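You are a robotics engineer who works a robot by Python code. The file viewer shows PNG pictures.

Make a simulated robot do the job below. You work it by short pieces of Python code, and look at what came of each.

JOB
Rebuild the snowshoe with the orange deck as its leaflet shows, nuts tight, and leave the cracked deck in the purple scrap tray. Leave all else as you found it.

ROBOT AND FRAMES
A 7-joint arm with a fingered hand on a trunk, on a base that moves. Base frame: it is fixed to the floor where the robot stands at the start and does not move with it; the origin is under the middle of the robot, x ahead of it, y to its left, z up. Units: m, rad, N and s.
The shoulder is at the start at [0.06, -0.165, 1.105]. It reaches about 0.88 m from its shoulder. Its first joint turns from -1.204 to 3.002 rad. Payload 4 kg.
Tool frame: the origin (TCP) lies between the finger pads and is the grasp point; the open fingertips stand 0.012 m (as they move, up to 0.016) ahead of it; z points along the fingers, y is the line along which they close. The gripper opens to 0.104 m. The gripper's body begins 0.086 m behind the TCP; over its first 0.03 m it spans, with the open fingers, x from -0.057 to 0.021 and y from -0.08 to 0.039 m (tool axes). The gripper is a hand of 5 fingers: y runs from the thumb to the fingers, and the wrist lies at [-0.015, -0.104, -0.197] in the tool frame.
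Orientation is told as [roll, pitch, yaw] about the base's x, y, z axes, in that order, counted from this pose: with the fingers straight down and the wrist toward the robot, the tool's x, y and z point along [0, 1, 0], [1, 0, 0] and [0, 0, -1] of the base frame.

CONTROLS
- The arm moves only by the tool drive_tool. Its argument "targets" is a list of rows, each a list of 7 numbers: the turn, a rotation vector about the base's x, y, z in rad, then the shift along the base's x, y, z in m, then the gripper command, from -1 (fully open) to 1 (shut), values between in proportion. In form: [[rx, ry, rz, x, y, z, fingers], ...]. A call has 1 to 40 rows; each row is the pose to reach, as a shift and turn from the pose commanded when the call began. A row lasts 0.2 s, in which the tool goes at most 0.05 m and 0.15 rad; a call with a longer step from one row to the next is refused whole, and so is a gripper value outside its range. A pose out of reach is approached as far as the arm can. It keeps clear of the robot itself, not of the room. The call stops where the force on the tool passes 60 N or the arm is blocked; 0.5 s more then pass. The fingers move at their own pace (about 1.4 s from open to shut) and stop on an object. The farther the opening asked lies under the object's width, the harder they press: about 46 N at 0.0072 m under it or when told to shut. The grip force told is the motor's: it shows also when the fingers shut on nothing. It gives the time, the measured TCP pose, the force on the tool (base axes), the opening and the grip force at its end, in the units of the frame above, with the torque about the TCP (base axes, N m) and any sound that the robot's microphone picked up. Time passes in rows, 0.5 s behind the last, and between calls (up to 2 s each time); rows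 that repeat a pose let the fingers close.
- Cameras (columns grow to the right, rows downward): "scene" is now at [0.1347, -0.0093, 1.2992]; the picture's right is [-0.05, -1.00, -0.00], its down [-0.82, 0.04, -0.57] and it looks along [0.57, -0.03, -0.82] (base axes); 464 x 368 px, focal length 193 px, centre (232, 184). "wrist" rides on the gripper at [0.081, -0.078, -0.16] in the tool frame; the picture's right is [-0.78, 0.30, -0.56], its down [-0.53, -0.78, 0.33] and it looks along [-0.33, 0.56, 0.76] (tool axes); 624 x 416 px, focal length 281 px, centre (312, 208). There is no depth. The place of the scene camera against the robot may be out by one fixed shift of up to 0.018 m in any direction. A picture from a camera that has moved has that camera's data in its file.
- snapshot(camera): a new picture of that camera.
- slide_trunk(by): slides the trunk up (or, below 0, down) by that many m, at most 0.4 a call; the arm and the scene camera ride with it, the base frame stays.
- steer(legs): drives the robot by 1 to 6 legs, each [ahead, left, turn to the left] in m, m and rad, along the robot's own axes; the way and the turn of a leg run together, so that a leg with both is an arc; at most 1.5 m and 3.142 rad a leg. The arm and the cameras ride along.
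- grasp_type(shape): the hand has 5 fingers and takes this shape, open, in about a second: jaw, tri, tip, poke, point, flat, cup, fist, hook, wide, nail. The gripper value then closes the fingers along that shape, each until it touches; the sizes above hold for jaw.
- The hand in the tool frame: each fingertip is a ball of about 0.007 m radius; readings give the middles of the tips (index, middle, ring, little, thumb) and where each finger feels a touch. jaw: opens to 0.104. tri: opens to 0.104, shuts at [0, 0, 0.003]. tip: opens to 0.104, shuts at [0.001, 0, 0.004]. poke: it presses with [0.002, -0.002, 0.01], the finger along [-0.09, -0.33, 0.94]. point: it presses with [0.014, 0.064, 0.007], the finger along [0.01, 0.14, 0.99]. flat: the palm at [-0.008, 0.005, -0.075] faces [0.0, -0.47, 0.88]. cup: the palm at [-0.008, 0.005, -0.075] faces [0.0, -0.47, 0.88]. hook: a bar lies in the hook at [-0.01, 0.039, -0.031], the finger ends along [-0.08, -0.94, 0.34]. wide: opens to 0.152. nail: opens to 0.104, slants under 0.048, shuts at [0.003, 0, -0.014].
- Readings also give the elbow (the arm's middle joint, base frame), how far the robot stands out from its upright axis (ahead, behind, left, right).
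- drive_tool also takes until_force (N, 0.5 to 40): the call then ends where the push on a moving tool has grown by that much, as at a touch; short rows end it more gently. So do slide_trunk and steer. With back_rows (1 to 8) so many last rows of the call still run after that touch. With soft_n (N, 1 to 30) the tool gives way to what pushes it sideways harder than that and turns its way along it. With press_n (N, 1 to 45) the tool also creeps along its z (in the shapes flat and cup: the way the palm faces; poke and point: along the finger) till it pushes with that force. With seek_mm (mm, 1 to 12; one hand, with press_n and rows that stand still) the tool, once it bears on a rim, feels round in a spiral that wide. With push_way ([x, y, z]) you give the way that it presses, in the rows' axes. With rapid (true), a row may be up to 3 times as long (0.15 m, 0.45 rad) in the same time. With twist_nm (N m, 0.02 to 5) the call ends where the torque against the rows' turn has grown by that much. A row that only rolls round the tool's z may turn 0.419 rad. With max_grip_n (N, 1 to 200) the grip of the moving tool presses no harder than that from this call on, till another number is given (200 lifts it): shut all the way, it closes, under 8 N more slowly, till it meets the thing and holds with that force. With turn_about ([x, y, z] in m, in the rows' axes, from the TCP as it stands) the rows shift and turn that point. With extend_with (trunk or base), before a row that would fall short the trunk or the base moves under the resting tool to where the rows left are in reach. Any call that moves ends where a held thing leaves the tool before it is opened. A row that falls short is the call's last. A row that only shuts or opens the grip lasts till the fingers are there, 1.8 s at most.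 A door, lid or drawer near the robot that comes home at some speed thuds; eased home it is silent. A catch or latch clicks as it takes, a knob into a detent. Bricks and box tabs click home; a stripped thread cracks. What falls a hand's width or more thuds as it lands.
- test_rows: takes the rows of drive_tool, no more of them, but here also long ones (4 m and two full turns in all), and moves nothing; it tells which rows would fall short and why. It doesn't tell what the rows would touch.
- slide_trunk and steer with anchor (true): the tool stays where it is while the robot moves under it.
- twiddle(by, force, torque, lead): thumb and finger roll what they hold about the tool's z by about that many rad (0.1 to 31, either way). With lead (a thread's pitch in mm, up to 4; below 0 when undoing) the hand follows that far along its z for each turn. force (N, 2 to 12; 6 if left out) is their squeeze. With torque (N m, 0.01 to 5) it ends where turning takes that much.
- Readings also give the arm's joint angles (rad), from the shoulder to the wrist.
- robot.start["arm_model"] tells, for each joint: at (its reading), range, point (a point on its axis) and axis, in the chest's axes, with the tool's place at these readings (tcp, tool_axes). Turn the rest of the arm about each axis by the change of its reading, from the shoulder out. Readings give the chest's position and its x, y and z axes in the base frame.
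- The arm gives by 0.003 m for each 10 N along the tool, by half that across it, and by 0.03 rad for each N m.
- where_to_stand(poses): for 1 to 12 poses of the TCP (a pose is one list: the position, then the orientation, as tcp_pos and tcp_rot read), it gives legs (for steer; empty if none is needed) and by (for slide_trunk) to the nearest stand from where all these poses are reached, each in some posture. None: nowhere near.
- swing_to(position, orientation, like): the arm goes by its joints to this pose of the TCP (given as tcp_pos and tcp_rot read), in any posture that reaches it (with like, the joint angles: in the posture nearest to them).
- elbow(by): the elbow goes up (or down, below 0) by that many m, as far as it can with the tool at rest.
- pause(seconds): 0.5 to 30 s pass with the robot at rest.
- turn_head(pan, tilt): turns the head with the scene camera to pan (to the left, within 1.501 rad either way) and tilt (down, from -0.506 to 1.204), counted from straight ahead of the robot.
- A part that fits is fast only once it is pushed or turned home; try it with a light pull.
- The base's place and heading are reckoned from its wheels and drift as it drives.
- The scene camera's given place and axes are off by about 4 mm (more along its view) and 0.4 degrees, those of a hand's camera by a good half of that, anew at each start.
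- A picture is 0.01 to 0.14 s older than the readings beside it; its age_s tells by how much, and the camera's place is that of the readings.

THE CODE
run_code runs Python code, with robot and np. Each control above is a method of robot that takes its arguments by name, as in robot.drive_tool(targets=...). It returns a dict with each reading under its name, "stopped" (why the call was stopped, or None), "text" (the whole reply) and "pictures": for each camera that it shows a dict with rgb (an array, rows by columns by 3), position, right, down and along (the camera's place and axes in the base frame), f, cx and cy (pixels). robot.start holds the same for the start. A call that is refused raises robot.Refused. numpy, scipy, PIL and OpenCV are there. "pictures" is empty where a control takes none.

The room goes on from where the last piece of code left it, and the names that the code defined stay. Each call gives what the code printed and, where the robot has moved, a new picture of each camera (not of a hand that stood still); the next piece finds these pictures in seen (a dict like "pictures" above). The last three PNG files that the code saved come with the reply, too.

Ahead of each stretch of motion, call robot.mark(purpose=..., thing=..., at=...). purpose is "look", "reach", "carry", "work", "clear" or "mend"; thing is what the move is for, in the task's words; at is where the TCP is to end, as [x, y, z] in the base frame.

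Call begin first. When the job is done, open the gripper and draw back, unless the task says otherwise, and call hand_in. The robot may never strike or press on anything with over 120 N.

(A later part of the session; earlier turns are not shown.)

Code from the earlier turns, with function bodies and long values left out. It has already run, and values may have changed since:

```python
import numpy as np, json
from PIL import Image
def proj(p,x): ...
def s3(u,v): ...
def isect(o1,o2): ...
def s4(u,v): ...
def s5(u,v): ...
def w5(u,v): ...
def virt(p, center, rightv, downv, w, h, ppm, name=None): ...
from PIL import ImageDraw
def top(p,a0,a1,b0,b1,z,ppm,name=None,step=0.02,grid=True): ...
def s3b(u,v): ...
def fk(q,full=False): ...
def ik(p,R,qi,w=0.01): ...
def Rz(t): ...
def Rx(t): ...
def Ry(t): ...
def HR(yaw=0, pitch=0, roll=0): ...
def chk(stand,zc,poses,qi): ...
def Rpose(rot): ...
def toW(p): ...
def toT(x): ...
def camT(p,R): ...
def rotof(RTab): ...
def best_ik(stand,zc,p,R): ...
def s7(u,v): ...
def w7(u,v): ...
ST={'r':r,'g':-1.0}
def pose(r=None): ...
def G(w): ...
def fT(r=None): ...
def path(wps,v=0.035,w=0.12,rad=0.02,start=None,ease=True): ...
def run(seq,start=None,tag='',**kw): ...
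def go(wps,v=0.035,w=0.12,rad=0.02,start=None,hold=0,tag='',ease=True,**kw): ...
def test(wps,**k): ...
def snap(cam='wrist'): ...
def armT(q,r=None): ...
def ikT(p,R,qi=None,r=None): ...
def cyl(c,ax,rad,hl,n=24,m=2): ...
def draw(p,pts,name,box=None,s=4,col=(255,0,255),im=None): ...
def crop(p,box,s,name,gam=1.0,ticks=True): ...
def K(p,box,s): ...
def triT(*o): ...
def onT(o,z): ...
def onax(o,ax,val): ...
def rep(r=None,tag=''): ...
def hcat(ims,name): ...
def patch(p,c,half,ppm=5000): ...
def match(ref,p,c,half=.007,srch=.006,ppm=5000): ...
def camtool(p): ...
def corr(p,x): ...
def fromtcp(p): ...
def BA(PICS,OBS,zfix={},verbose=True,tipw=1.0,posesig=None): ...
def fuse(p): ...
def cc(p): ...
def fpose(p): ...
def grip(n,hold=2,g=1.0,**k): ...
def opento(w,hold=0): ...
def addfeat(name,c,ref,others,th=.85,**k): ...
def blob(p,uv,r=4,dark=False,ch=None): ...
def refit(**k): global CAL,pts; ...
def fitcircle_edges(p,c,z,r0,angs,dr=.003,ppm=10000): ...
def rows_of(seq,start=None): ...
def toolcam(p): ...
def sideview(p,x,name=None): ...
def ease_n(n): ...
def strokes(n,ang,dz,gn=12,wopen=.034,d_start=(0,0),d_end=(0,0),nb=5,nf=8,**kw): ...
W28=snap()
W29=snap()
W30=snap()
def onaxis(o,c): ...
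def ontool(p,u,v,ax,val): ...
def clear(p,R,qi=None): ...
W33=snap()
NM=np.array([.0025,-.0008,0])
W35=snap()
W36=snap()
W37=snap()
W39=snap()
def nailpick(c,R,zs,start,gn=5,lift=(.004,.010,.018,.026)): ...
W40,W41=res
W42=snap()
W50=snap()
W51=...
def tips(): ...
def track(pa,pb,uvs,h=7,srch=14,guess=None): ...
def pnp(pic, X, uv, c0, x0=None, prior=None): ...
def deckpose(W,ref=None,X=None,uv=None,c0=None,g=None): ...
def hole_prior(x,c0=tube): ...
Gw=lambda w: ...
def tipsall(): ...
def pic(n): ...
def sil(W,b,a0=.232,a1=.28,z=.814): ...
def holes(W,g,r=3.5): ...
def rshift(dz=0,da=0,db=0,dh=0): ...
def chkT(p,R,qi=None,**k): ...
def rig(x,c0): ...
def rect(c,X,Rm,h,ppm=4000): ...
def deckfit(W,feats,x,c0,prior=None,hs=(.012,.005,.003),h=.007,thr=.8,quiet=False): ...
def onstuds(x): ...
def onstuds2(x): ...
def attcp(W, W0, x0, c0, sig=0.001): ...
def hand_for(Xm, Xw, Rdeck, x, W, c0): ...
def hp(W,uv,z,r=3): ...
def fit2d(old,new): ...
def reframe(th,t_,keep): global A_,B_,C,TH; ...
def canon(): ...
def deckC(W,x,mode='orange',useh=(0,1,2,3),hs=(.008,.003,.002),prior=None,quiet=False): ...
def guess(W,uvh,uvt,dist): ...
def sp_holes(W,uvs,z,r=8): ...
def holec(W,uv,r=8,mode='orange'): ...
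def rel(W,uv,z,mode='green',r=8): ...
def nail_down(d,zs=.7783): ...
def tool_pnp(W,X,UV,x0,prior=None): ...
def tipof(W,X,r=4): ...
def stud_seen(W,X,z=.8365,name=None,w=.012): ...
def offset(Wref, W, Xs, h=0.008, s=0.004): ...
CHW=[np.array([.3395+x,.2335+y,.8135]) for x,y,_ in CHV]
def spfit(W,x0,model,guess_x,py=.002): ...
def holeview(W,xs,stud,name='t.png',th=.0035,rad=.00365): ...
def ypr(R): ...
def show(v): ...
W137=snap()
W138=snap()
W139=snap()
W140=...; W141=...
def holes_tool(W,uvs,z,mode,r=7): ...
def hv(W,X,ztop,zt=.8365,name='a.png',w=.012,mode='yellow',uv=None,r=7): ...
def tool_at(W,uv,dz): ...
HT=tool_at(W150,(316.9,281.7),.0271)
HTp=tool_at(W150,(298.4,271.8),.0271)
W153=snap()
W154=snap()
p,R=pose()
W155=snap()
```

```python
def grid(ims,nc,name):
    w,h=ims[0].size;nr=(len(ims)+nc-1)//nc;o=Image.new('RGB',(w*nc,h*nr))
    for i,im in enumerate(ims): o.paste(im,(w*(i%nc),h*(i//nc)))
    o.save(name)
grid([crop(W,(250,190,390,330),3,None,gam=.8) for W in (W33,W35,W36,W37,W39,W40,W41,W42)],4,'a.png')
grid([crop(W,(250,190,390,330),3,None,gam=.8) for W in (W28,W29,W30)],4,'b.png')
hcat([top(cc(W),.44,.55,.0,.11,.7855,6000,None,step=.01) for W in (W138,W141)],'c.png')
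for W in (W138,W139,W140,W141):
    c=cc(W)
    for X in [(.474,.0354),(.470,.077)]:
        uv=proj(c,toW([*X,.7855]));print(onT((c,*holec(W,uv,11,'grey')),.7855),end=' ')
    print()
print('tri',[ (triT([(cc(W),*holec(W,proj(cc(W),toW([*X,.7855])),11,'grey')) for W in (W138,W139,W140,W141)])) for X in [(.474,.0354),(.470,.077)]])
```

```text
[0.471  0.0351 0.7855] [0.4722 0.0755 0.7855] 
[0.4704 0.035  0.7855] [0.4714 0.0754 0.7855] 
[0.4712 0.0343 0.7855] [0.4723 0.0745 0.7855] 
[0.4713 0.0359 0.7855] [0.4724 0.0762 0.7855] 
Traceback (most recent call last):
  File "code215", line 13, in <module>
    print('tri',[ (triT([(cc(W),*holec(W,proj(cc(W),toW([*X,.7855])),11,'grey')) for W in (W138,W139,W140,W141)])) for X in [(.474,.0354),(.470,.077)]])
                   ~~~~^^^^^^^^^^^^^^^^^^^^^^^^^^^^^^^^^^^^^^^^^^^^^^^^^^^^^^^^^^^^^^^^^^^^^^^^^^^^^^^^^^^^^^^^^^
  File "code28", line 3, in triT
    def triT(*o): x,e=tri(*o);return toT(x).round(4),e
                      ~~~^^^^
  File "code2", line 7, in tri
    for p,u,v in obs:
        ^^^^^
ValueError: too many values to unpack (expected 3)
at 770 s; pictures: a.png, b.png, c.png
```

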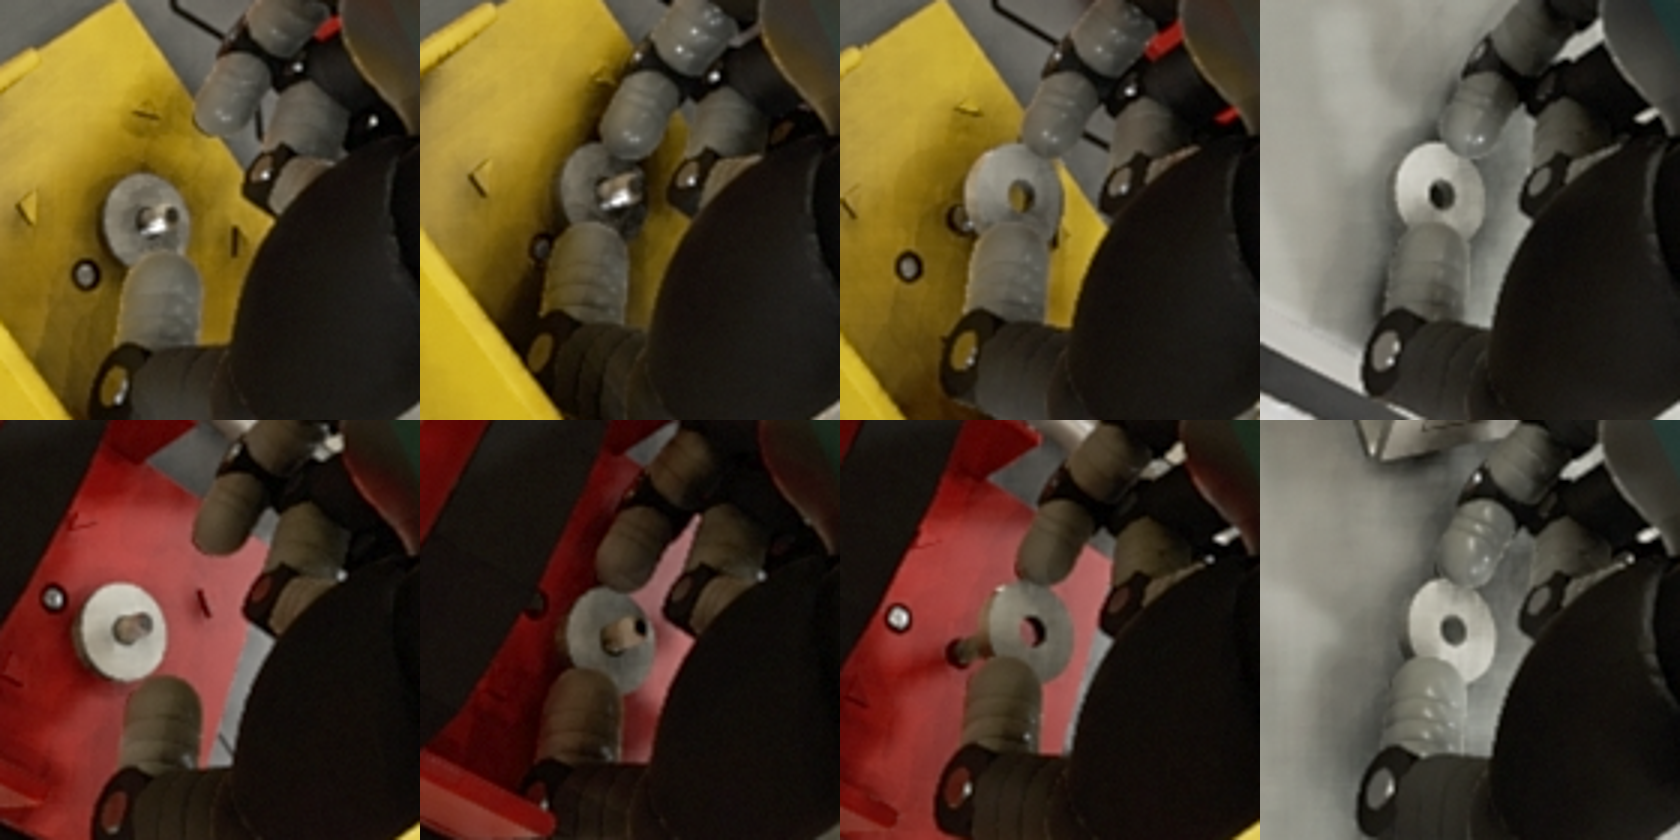

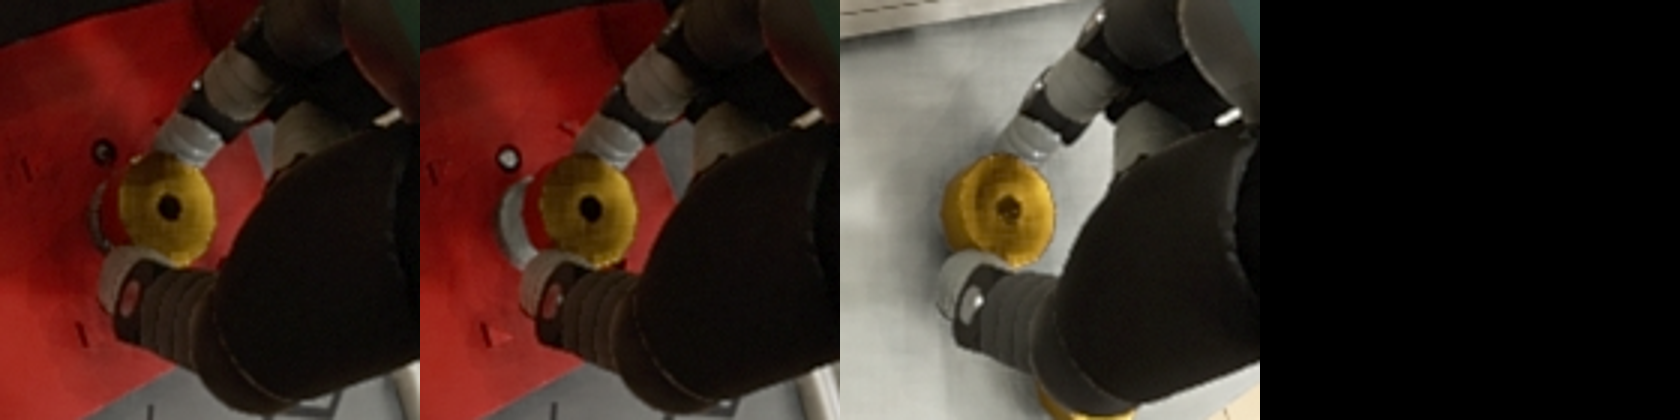

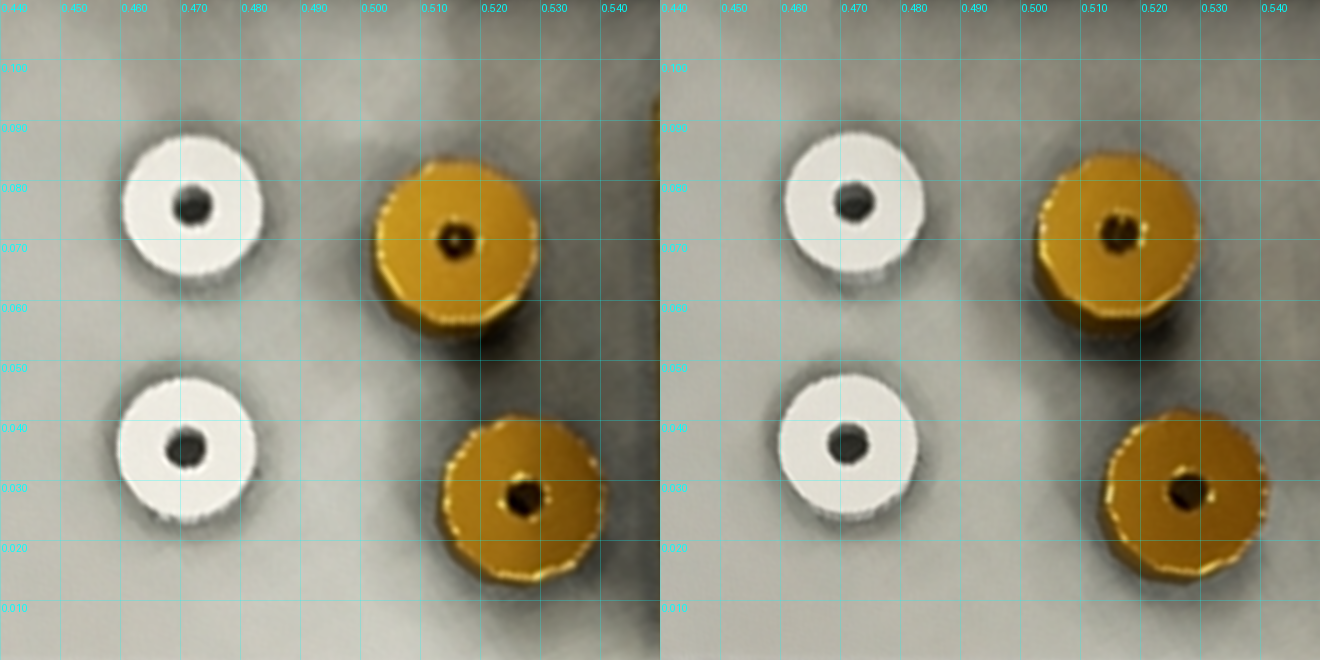

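```python
p,R=pose()
RW=HR(-45,0,0);cT=np.array([.472,.0755]);t=np.r_[cT,0]-RW@NM
wps=[([p[0],p[1]-.03,.897],HR(-86,0,5),None),([.35,.18,.905],HR(-60,0,4),None),([.41,.085,.90],HR(-45,0,1),None),([t[0]-.004,t[1]-.003,.862],RW,None)]
q=np.array(ST['r']['joint angles'])
for s in path(wps,v=.04,w=.13)[::2]:
    c=clear(s[0],s[1],q);q=np.array(c['q']);print(s[0].round(3),ypr(s[1]),c)
print(clear([*t[:2],.775],RW,q))
robot.mark(purpose='reach',thing='washer (toe)',at=toW([*t[:2],.775]).tolist())
r=go(wps,v=.04,w=.13)
cmd=ST['cmd']
r=robot.grasp_type(shape='nail');ST['r']=r;ST['g']=-1
r=go([([t[0]-.001,t[1]-.001,.835],RW,G(.06)),([t[0],t[1],.812],RW,G(.035)),([t[0],t[1],.797],RW,G(.031))],v=.011,start=cmd,hold=1);tipsall()
W156=snap()
top(cc(W156),.44,.51,.04,.11,.7855,10000,'a.png',step=.005)
```

```text
[0.339 0.313 0.889] [-88.1  -0.1   5. ] {'err': 0.0, 'leaf': 0.14, 'slab': 0.068, 'q': [1.04, 0.28, -1.2, 1.11, 0.48, -1.87, 2.24], 'm': 0.14}
[0.343 0.251 0.9  ] [-75.8   0.1   4.6] {'err': 0.0, 'leaf': 0.143, 'slab': 0.086, 'q': [0.97, 0.48, -1.24, 1.54, 0.49, -1.93, 2.21], 'm': 0.07}
[0.35  0.19  0.904] [-62.3   0.    4.1] {'err': 0.0, 'leaf': 0.151, 'slab': 0.151, 'q': [0.92, 0.66, -1.29, 1.87, 0.47, -1.91, 2.15], 'm': 0.1}
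[0.382 0.129 0.902] [-51.9   0.1   2.4] {'err': 0.0, 'leaf': 0.159, 'slab': 0.225, 'q': [0.86, 0.87, -1.35, 2.13, 0.44, -1.83, 2.08], 'm': 0.18}
[0.428 0.081 0.889] [-45.    0.    0.7] {'err': 0.0, 'leaf': 0.165, 'slab': 0.285, 'q': [0.8, 1.08, -1.41, 2.27, 0.37, -1.67, 2.02], 'm': 0.24}
[0.47  0.071 0.862] [-45.   0.   0.] {'err': 0.0, 'leaf': 0.146, 'slab': 0.301, 'q': [0.75, 1.19, -1.44, 2.22, 0.32, -1.51, 2.02], 'm': 0.29}
{'err': 0.0, 'leaf': 0.1, 'slab': 0.34, 'q': [0.65, 1.08, -1.51, 1.99, 0.18, -1.37, 2.09], 'm': 0.52}
 p [0.4699 0.0709 0.8626] ypr [-45.2   0.3   0.1] F [0.4 0.6 0.1] M [-0.03 -0.03 -0.02] w 0.0943 gf 0.1 q [0.72, 1.18, -1.4, 2.23, 0.31, -1.55, 2.01] {}
 p [0.4767 0.0736 0.798 ] ypr [-45.1   0.1   0.1] F [0.7 0.5 0.4] M [0.04 0.05 0.01] w 0.0304 gf 0.2 q [0.65, 1.1, -1.47, 2.06, 0.21, -1.42, 2.06] {}
   tool [[0.0018, 0.0219, -0.0138], [-0.0078, -0.004, -0.0473], [-0.0253, -0.007, -0.0558], [0.0015, -0.0231, -0.0153]]
   table [[0.491, 0.0903, 0.8118], [0.4794, 0.0651, 0.8453], [0.4896, 0.0506, 0.8537], [0.4593, 0.0583, 0.8133]]
at 778 s; pictures: scene, wrist, a.png
```

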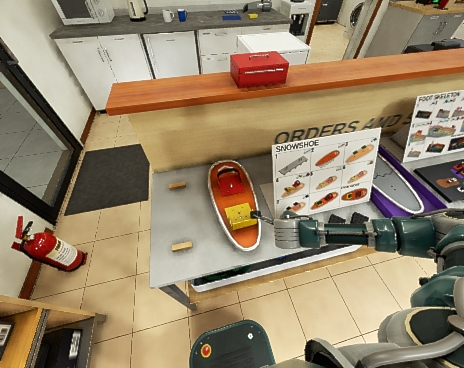

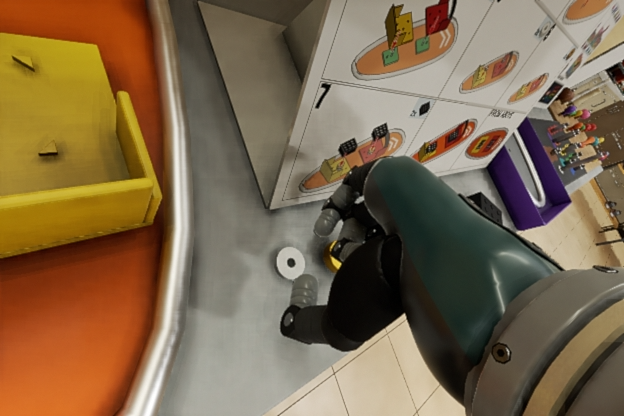

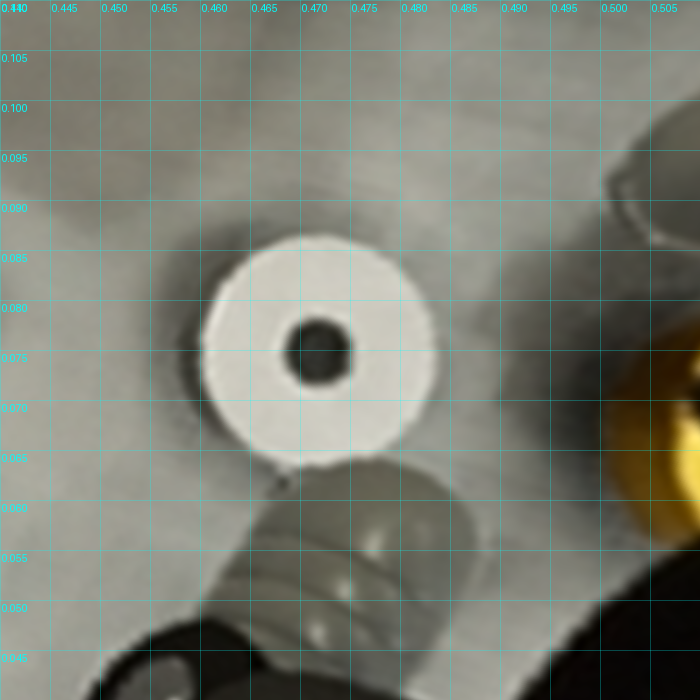

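```python
cT=np.array([.4719,.0748]);t=np.r_[cT,0]-RW@NM
p,R=pose();pc=ST['cmd'][0]
st=((p+pc)/2,R)
r=go([([t[0],t[1],.789],R,None),([t[0],t[1],.783],R,None)],v=.004,rad=.001,start=st,until_force=3);tipsall()
W157=snap()
def washer_off(W,X,z=.7855):
    c=cc(W);Q=onT((c,*holec(W,proj(c,toW([*X,z])),11,'grey')),z);p,R=fpose(W);d=Q-(p+R@NM);print('washer',Q,'off',d[:2].round(4));return d[:2]
d=washer_off(W157,cT)
top(cc(W157),.44,.51,.04,.11,.7855,10000,'a.png',step=.005)
```

```text
p [0.476  0.0736 0.7826] ypr [-45.1   0.1   0.1] F [-0.7 -0.2  0.6] M [-0.02 -0.01 -0.01] w 0.0307 gf 0.1 q [0.63, 1.08, -1.48, 2.02, 0.18, -1.4, 2.08] {}
   tool [[0.0016, 0.0235, -0.0141], [-0.0086, -0.0044, -0.048], [-0.0257, -0.0077, -0.0552], [0.0016, -0.0228, -0.0154]]
   table [[0.4916, 0.0913, 0.7968], [0.479, 0.0643, 0.8306], [0.4887, 0.0498, 0.8377], [0.4588, 0.0586, 0.798]]
washer [0.4715 0.076  0.7855] off [-0.0017  0.0016]
at 779 s; pictures: scene, wrist, a.png
```

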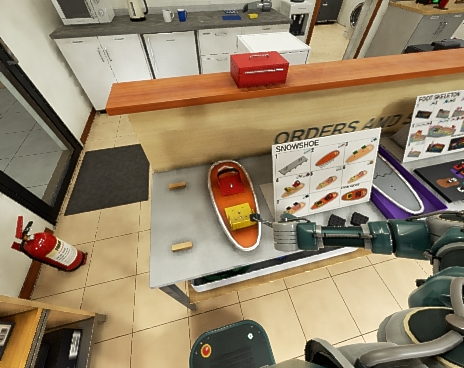

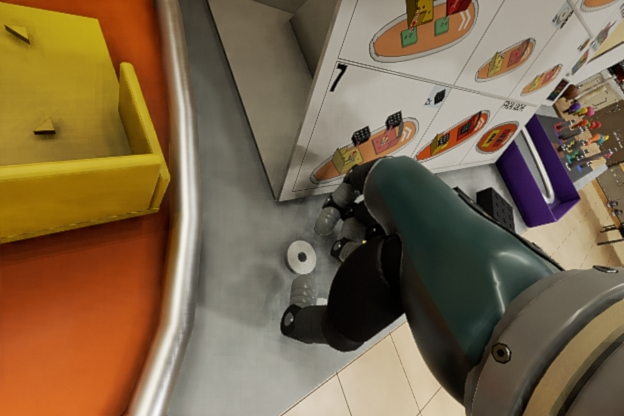

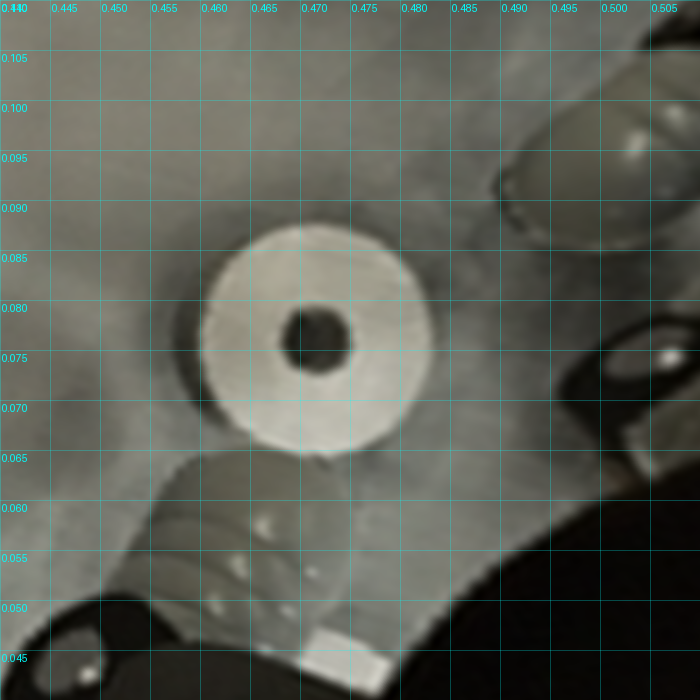

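```python
W158=nail_down(d,zs=.7775);tipsall()
d=washer_off(W158,cT)
top(cc(W158),.44,.51,.04,.11,.7855,10000,'a.png',step=.005)
```

```text
p [0.474  0.0735 0.7719] ypr [-45.1   0.1   0.1] F [-0.2 -0.3  0.3] M [-0.01  0.02  0.  ] w 0.0307 gf 0.0 q [0.62, 1.06, -1.48, 1.99, 0.17, -1.4, 2.09] {'touch': [None, None, None, None, [0.0027, -0.0224, -0.0067]]}
 p [0.4743 0.0738 0.7714] ypr [-45.4   0.2   0.1] F [ 0.2 -0.2  4.7] M [0.03 0.01 0.01] w 0.0307 gf 0.0 q [0.62, 1.06, -1.48, 1.99, 0.17, -1.39, 2.09] {'mean force': [0.0, -0.28, 2.76], 'touch': [[0.0062, 0.0184, -0.007], None, None, None, [0.0016, -0.0241, -0.0075]]}
   tool [[0.0024, 0.0222, -0.0137], [-0.0086, -0.0044, -0.048], [-0.0257, -0.0077, -0.0552], [0.0016, -0.0228, -0.0154]]
   table [[0.4884, 0.091, 0.7852], [0.4771, 0.0644, 0.8194], [0.4868, 0.0499, 0.8265], [0.457, 0.0588, 0.7867]]
washer [0.4707 0.0752 0.7855] off [-0.0004  0.0006]
at 782 s; pictures: scene, wrist, a.png
```

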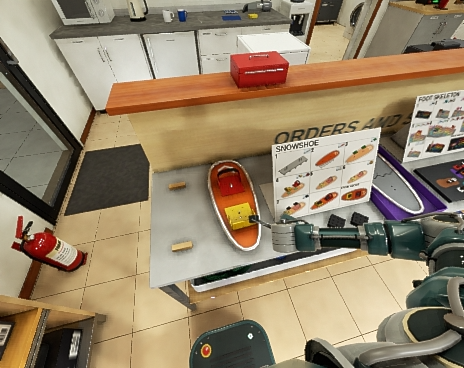

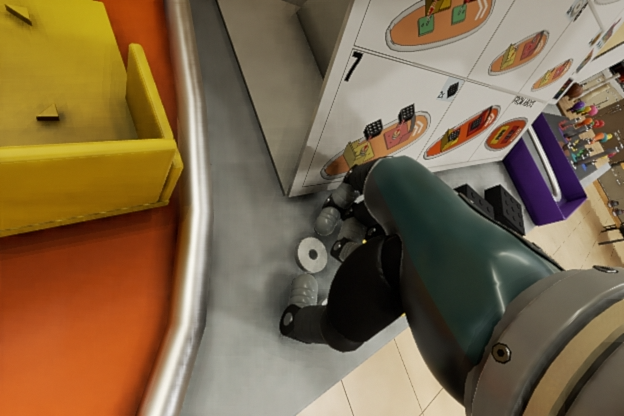

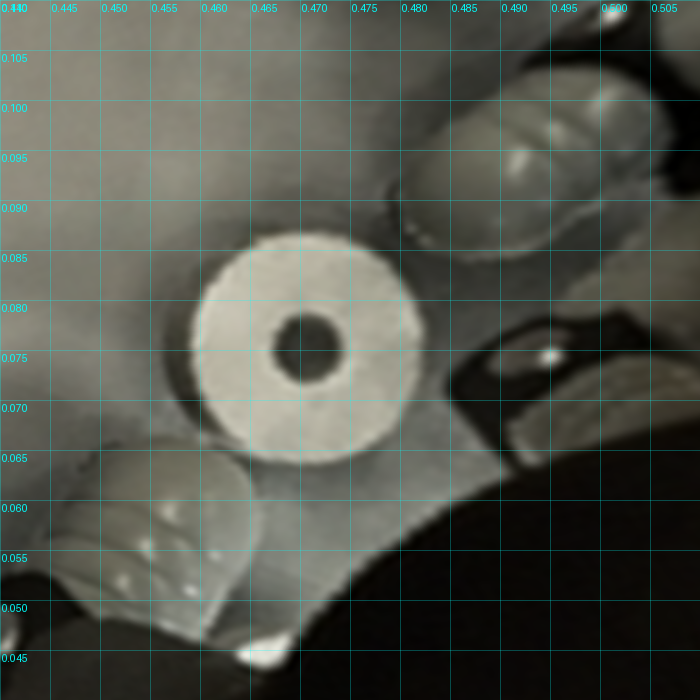

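```python
grip(5,hold=3,press_n=3)
W159=snap();p,R=pose()
robot.mark(purpose='carry',thing='washer (toe)',at=toW([.34,.297,.8155]).tolist())
run([(p+[0,0,z],R,1.) for z in (.004,.010,.018,.026,.034)]);W160=snap();tipsall()
grid([crop(W,(270,210,360,300),7,None,gam=.8) for W in (W159,W160)],2,'a.png')
```

```text
grip p [0.4747 0.074  0.7727] ypr [-45.2   0.2   0.2] F [-0.2 -1.   2.2] M [ 0.03 -0.01  0.01] w 0.018 gf 4.9 q [0.62, 1.06, -1.48, 1.99, 0.17, -1.39, 2.09] {'mean force': [0.55, 0.5, 3.24], 'touch': [[0.0029, 0.0106, -0.0101], None, None, None, [0.0027, -0.0126, -0.0117]]}
 p [0.4735 0.0749 0.8063] ypr [-45.3   0.2   0.2] F [-0.1  0.3  0.2] M [0.01 0.01 0.01] w 0.0173 gf 4.9 q [0.64, 1.1, -1.44, 2.08, 0.22, -1.45, 2.05] {'touch': [[0.0038, 0.0107, -0.0092], None, None, None, [0.0001, -0.0119, -0.0073]]}
   tool [[0.0026, 0.0164, -0.0146], [-0.0086, -0.0032, -0.0571], [-0.0253, -0.0053, -0.0629], [0.0029, -0.0186, -0.0159]]
   table [[0.4833, 0.0882, 0.821], [0.4772, 0.0662, 0.8634], [0.4875, 0.0529, 0.8691], [0.4582, 0.0638, 0.8221]]
at 785 s; pictures: scene, wrist, a.png
```

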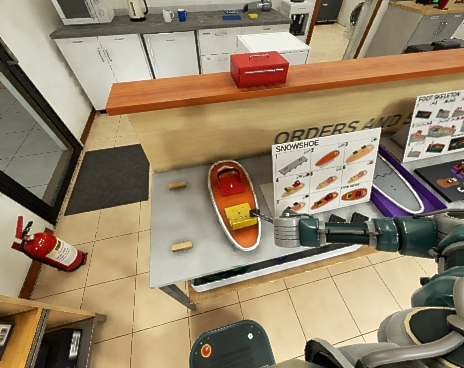

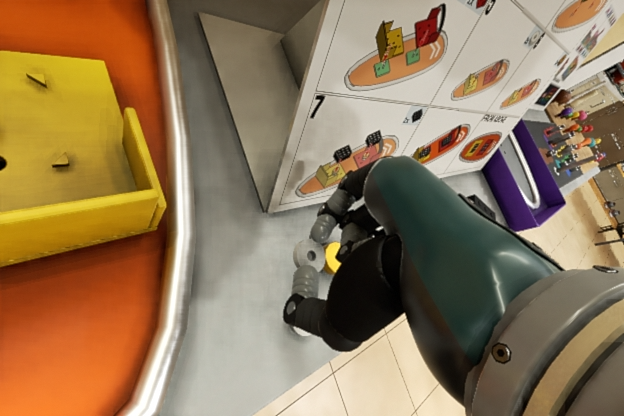

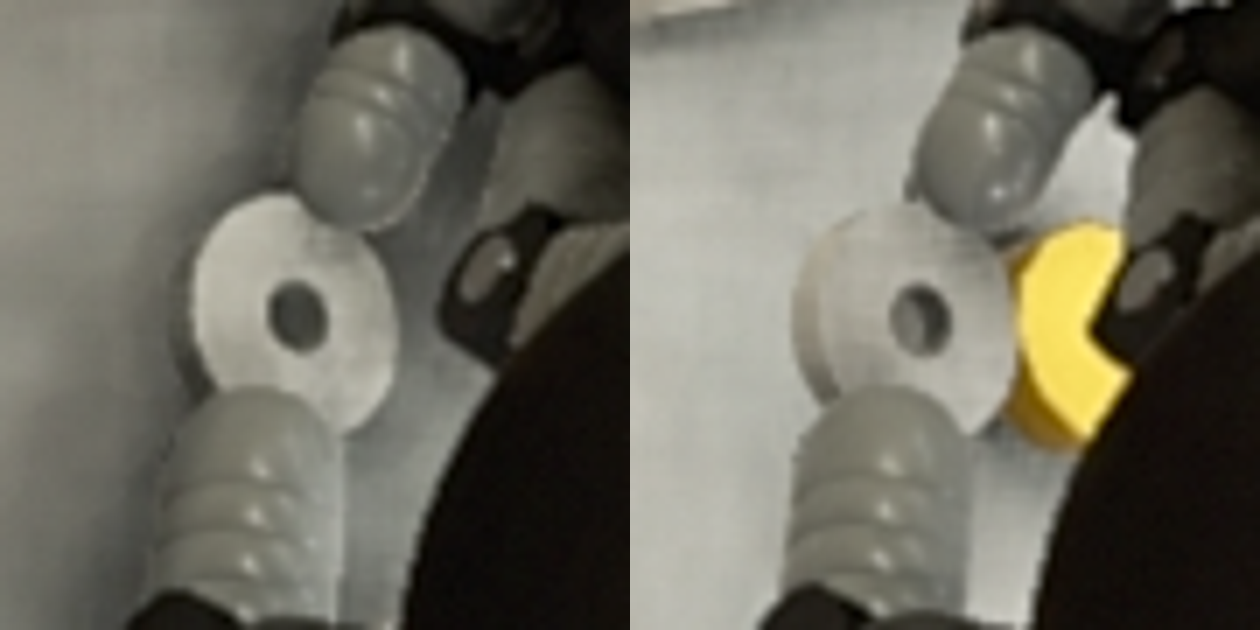

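```python
def tool_z(W,uv,z): return ontool(W,uv[0],uv[1],2,z)
uv0=holec(W159,(312.5,255.2),8,'grey');print(uv0,tool_z(W159,uv0,-.0113))
HW=tool_z(W160,(311.4,255.7),-.0099);print(HW)
RT=HR(-90,0,0)
tgt=np.array([.3397,.2993,0])-RT@HW;print(tgt)
wps=[([.468,.075,.87],HR(-45),None),([.41,.115,.895],HR(-48),None),([.35,.21,.888],HR(-70),None),([tgt[0],.283,.872],HR(-88),None),([tgt[0],tgt[1],.863],RT,None)]
q=np.array(ST['r']['joint angles'])
for s in path(wps,v=.03,w=.12)[::2]:
    c=clear(s[0],s[1],q);q=np.array(c['q']);print(s[0].round(3),ypr(s[1]),c)
r=go(wps,v=.03,w=.12)
r=go([([tgt[0],tgt[1],.853],RT,None)],v=.004,start=ST['cmd'],hold=1)
W161=snap()
hcat([crop(W161,(260,210,350,300),7,None,gam=.7),stud_seen(W161,(.3393,.2992),w=.02)],'a.png')
```

```text
[312.55408465 255.30177669] [ 0.0023 -0.0002 -0.0113]
[ 0.0023 -0.0002 -0.0099]
[ 0.3399  0.297  -0.0099]
[0.473 0.075 0.817] [-45.3   0.2   0.1] {'err': 0.0, 'leaf': 0.121, 'slab': 0.317, 'q': [0.66, 1.12, -1.43, 2.1, 0.24, -1.45, 2.04], 'm': 0.41}
[0.463 0.078 0.867] [-45.   0.   0.] {'err': 0.0, 'leaf': 0.144, 'slab': 0.293, 'q': [0.73, 1.16, -1.39, 2.21, 0.33, -1.55, 1.99], 'm': 0.3}
[0.425 0.105 0.888] [-47.2   0.    0. ] {'err': 0.0, 'leaf': 0.146, 'slab': 0.257, 'q': [0.8, 1.01, -1.35, 2.18, 0.41, -1.71, 1.99], 'm': 0.3}
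[0.392 0.144 0.893] [-54.7   0.    0. ] {'err': 0.0, 'leaf': 0.139, 'slab': 0.203, 'q': [0.86, 0.82, -1.31, 2.03, 0.46, -1.85, 2.04], 'm': 0.16}
[0.363 0.19  0.889] [-65.3   0.    0. ] {'err': 0.0, 'leaf': 0.137, 'slab': 0.147, 'q': [0.9, 0.63, -1.27, 1.79, 0.49, -1.94, 2.12], 'm': 0.07}
[0.346 0.238 0.882] [-76.9   0.    0. ] {'err': 0.0, 'leaf': 0.142, 'slab': 0.104, 'q': [0.97, 0.46, -1.27, 1.48, 0.54, -1.95, 2.2], 'm': 0.06}
[0.34  0.288 0.869] [-88.7   0.    0. ] {'err': 0.0, 'leaf': 0.14, 'slab': 0.085, 'q': [1.03, 0.28, -1.24, 1.09, 0.54, -1.9, 2.24], 'm': 0.11}
 p [0.3399 0.2984 0.8609] ypr [-89.9  -0.2  -0.3] F [-0.3 -0.4 -0.3] M [-0.04  0.03 -0.02] w 0.0171 gf 5.2 q [1.02, 0.24, -1.18, 1.02, 0.49, -1.89, 2.21] {'touch': [[0.0037, 0.0106, -0.0079], None, None, None, [0.0009, -0.0115, -0.0079]]}
 p [0.3409 0.2965 0.8521] ypr [-89.8  -0.2  -0.2] F [ 0.2  0.8 -0.1] M [0.   0.02 0.04] w 0.0171 gf 4.8 q [1.0, 0.23, -1.18, 1.0, 0.48, -1.87, 2.21] {'touch': [[0.0037, 0.0111, -0.0078], None, None, None, [0.0014, -0.0114, -0.0079]]}
at 789 s; pictures: scene, wrist, a.png
```

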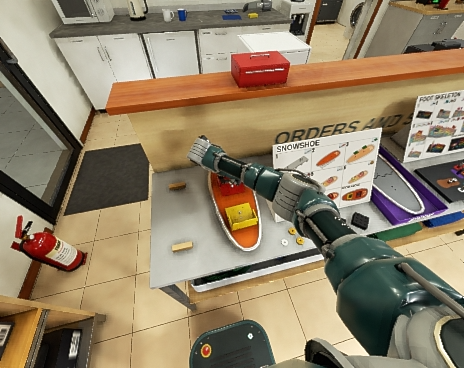

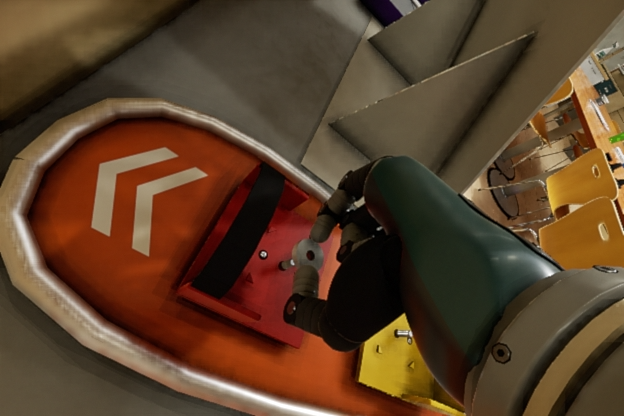

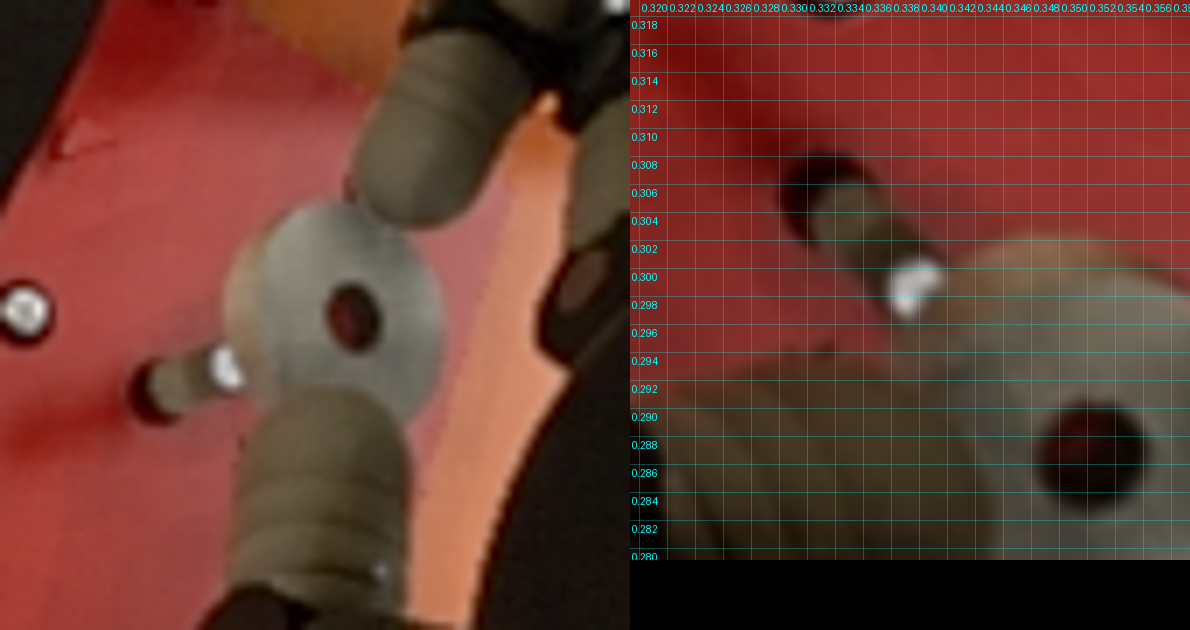

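```python
uv=holec(W161,(310.5,255.5),8,'grey');HW=tool_z(W161,uv,-.0091);print(uv,HW)
SREF=np.array([.3403,.2992]);WREF=W161
XT=list(CHW)+[np.array([.3403,.317,.8215])]
p,R=fpose(W161);d=SREF-(p+R@HW)[:2];print('d',d)
p,R=pose()
r=go([([p[0]+d[0],p[1]+d[1],.844],R,None),([p[0]+d[0],p[1]+d[1],.8355],R,None)],v=.004,rad=.001,until_force=3)
W162=snap()
D=offset(W161,W162,XT,h=.007)
uv=holec(W162,(310.5,255.5),8,'grey');p,R=fpose(W162);print(uv,'hole',p+R@tool_z(W162,uv,-.0091))
hcat([crop(W162,(260,210,350,300),7,None,gam=.6),stud_seen(W162,(.3403,.2992),w=.02)],'a.png')
```

```text
[310.77528445 255.64421618] [ 0.0023  0.     -0.0091]
d [0.00042087 0.00036927]
 p [0.3406 0.2953 0.8369] ypr [-89.8  -0.1  -0.3] F [ 0.5 -0.3 -0.4] M [ 0.01  0.03 -0.04] w 0.0171 gf 4.9 q [0.99, 0.22, -1.19, 0.96, 0.47, -1.83, 2.21] {'touch': [[0.0037, 0.0107, -0.0086], None, None, None, [0.0013, -0.012, -0.0081]]}
offsets mm [[0.4, -0.7], [0.6, -0.6], [0.7, -0.7], [0.4, -0.6], [0.5, -0.5], [0.9, -0.7]]
[311.7662247  255.35066294] hole [0.34072661 0.29728579 0.84606607]
at 791 s; pictures: scene, wrist, a.png
```

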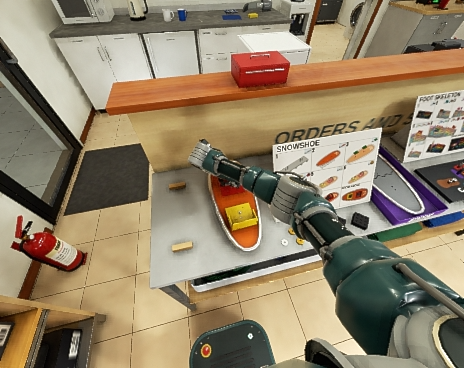

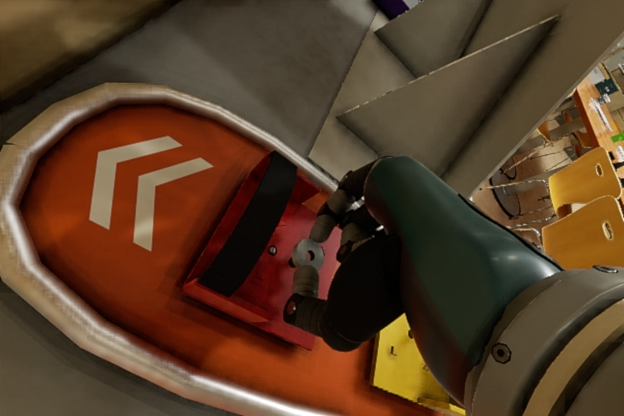

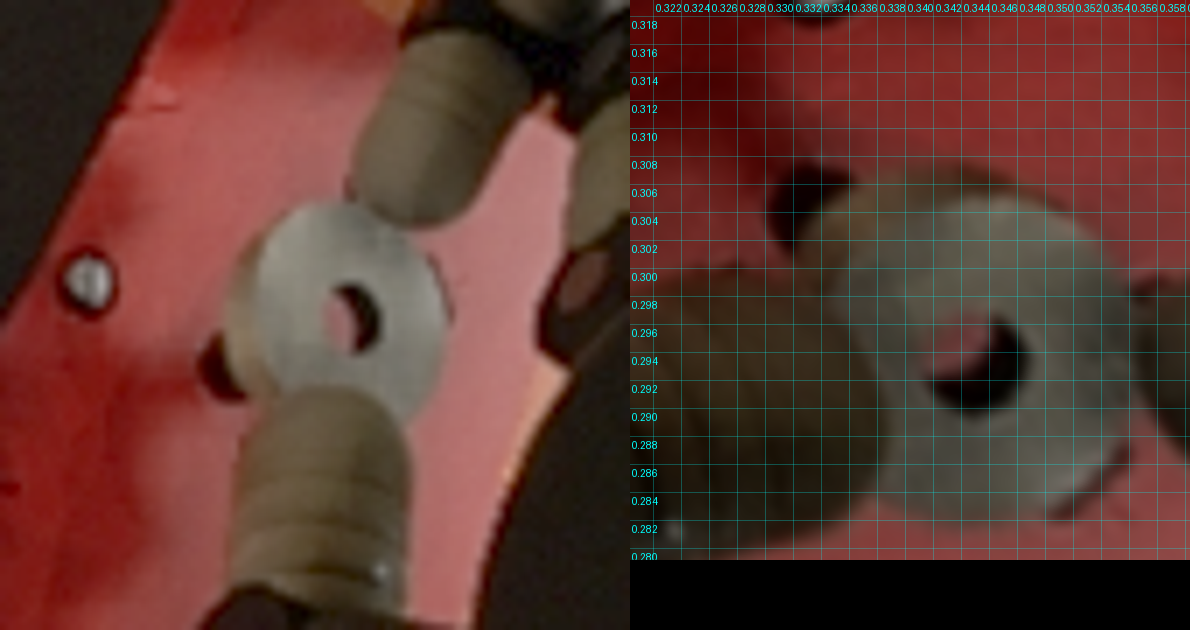

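```python
p,R=fpose(W162);d=SREF+np.array([.0006,-.0007])-(p+R@HW)[:2];print('d',d)
p,R=pose()
r=go([([p[0]+d[0],p[1]+d[1],.835],R,None),([p[0]+d[0],p[1]+d[1],.8265],R,None)],v=.002,rad=.0005,until_force=2.5)
W163=snap()
D=offset(W161,W163,XT,h=.007)
p,R=fpose(W163);print('hole',p+R@HW)
hcat([crop(W163,(260,210,350,300),7,None,gam=.6),stud_seen(W163,(.3403,.2992),w=.02)],'a.png')
```

```text
d [0.00077521 0.00061604]
 p [0.3404 0.2982 0.8328] ypr [-89.8  -0.2  -0.2] F [-1.5 -0.2  0.6] M [-0.01  0.    0.  ] w 0.017 gf 4.8 q [0.99, 0.21, -1.19, 0.94, 0.46, -1.82, 2.21] {'stopped': "stopped in row 5: the force on the tool changed by as much as was asked; the commanded pose now lies on the row's line, as far along as the tool got", 'touch': [[0.0039, 0.0106, -0.0075], None, None, None, [0.0004, -0.0115, -0.0084]]}
offsets mm [[-0.4, 0.2], [-0.4, 0.2], [-0.4, 0.4], [-0.4, 0.2], [-0.4, 0.2], [-0.2, 0.1]]
hole [0.34021031 0.30001512 0.84200477]
at 792 s; pictures: scene, wrist, a.png
```

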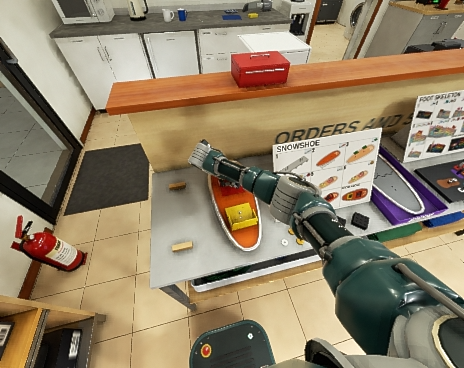

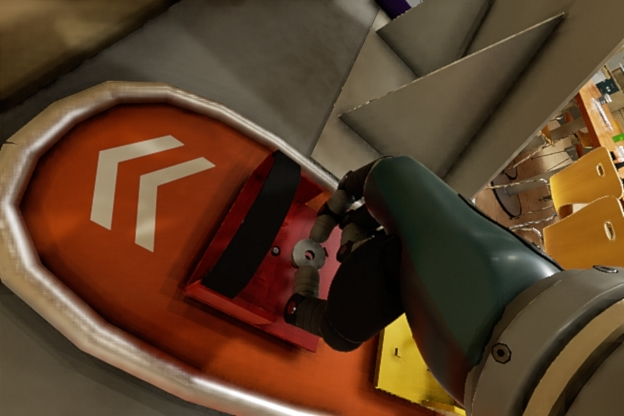

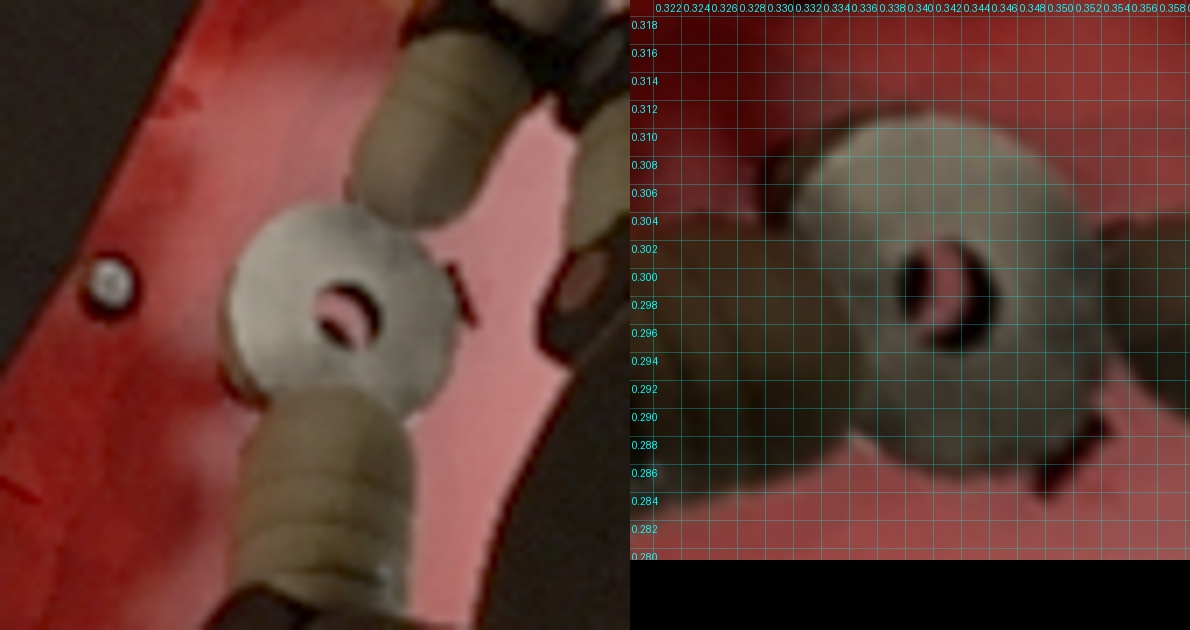

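```python
def ring(d,c,X,rad,box,s,col):
    P=[proj(c,toW(np.array(X)+rad*np.array([np.cos(t),np.sin(t),0]))) for t in np.linspace(0,2*np.pi,30)]
    d.line([((q[0]-box[0])*s,(q[1]-box[1])*s) for q in P],fill=col)
ims=[]
for W,S in ((W161,(.3403,.2992)),(W163,(.3399,.2994))):
    box=(275,235,330,280);im=crop(W,box,14,None,gam=.45);d=ImageDraw.Draw(im);c=cc(W)
    ring(d,c,[*S,.8365],.0022,box,14,(0,255,255));ring(d,c,[*S,.8215],.0035,box,14,(255,255,0));ims.append(im)
hcat(ims,'a.png')
print(np.asarray(W163['rgb'])[249:262,303:317,0]);print(np.asarray(W163['rgb'])[249:262,303:317,1])
```

```text
[[108 108 112 113 107  97  94  94  98  95  88  76  68  68]
 [107 109 109  92  62  46  43  44  58  83  92  84  76  69]
 [106 110  89  64  46  23   9   6  17  47  77  84  76  70]
 [109 112  91  94  95  70  48  24   8  12  48  81  77  69]
 [111 112 106 113 117 114 100  67  26   6  19  54  71  70]
 [108 110 104 111 116 121 116 106  59  14   5  35  70  70]
 [109 102  71  59  73 100 113 113  85  35   6  32  71  70]
 [107 108  58  15  26  56  88 110 103  50   8  32  68  68]
 [105 106  68  27  13  21  58 102 105  55  19  43  68  66]
 [ 98 100  87  48  23  12  30  72  95  56  40  61  68  66]
 [ 85  84  76  68  52  35  31  55  87  64  60  68  63  61]
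 [ 79  80  73  70  70  69  63  69  85  77  71  67  62  60]
 [ 76  75  68  60  64  68  71  79  84  82  76  68  63  62]]
[[101 100 104 104  98  88  87  87  91  89  82  70  62  62]
 [ 99  99  97  79  48  35  35  37  52  78  86  78  69  63]
 [ 98  97  69  40  21   2   0   0  10  42  72  78  69  64]
 [ 98  93  61  55  55  34  20   4   0   5  43  75  71  63]
 [ 99  88  69  65  66  65  57  35   6   0  13  49  65  64]
 [ 95  86  68  65  65  68  66  64  30   0   0  30  64  64]
 [ 98  85  46  27  34  55  65  69  51  15   0  26  65  64]
 [ 99  98  44   0   2  24  48  68  67  26   0  26  62  62]
 [ 97  98  61  19   1   2  29  66  69  30   5  36  62  60]
 [ 91  93  80  41  15   1  10  44  65  33  26  53  61  59]
 [ 78  77  68  61  46  28  19  36  65  46  49  61  57  54]
 [ 72  73  65  63  64  63  55  57  71  65  63  61  56  54]
 [ 70  69  61  53  59  63  65  72  76  74  70  62  57  56]]
at 792 s; pictures: a.png
```

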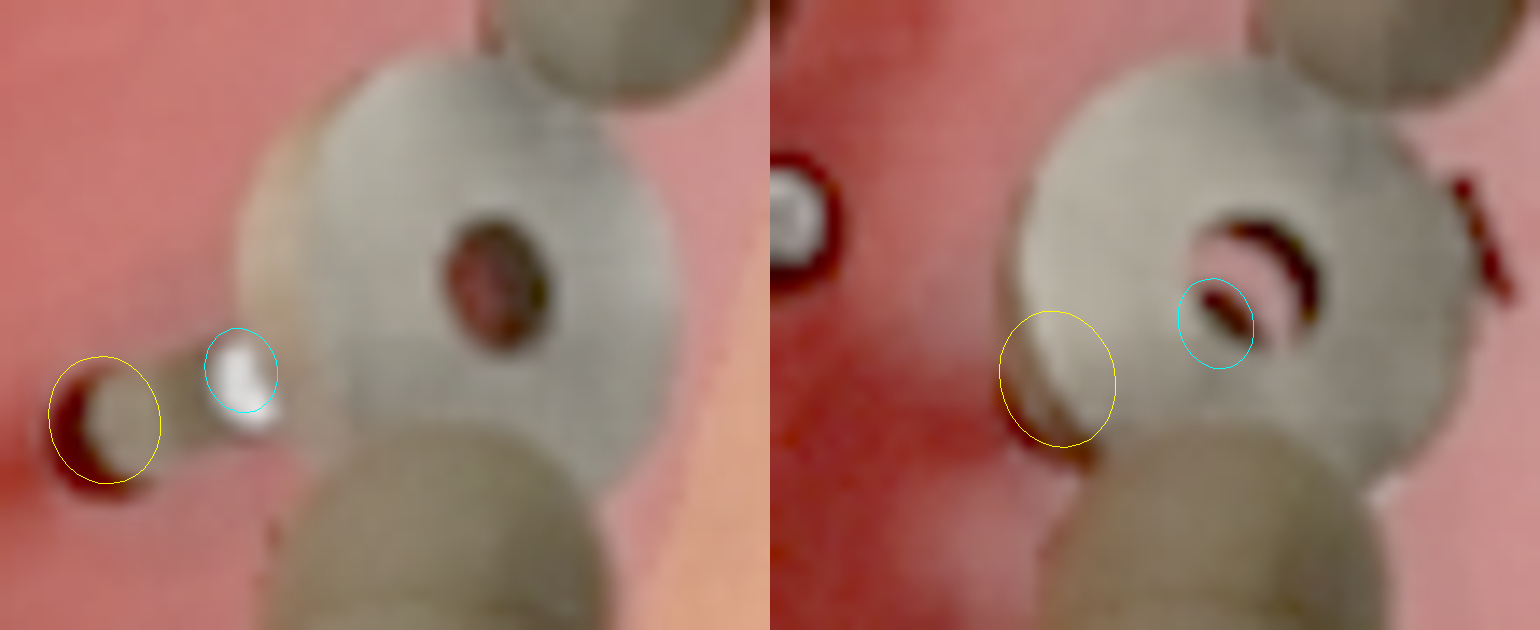

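```python
p,R=pose();d=np.array([-.0010,-.0009])
r=go([([p[0]+d[0],p[1]+d[1],p[2]-.0003],R,None),([p[0]+d[0],p[1]+d[1],.8260],R,None)],v=.0015,rad=.0005,until_force=3)
W164=snap()
D=offset(W161,W164,XT,h=.007)
p,R=fpose(W164);print('hole',p+R@HW)
box=(275,235,330,280);im=crop(W164,box,14,'a.png',gam=.5)
```

```text
p [0.34   0.2969 0.8246] ypr [-89.8  -0.2  -0.2] F [-0.7 -0.4 -0.6] M [ 0.01 -0.01  0.01] w 0.0169 gf 5.2 q [0.98, 0.2, -1.19, 0.92, 0.46, -1.8, 2.21] {'touch': [[0.0016, 0.0102, -0.0079], None, None, None, [-0.0002, -0.0121, -0.0072]]}
offsets mm [[-0.2, 0.7], [-0.4, 0.6], [-0.6, 0.9], [-0.2, 0.6], [-0.4, 0.5], [-0.5, 0.6], [-0.2, 1.1]]
hole [0.34020021 0.29930034 0.83349669]
at 794 s; pictures: scene, wrist, a.png
```

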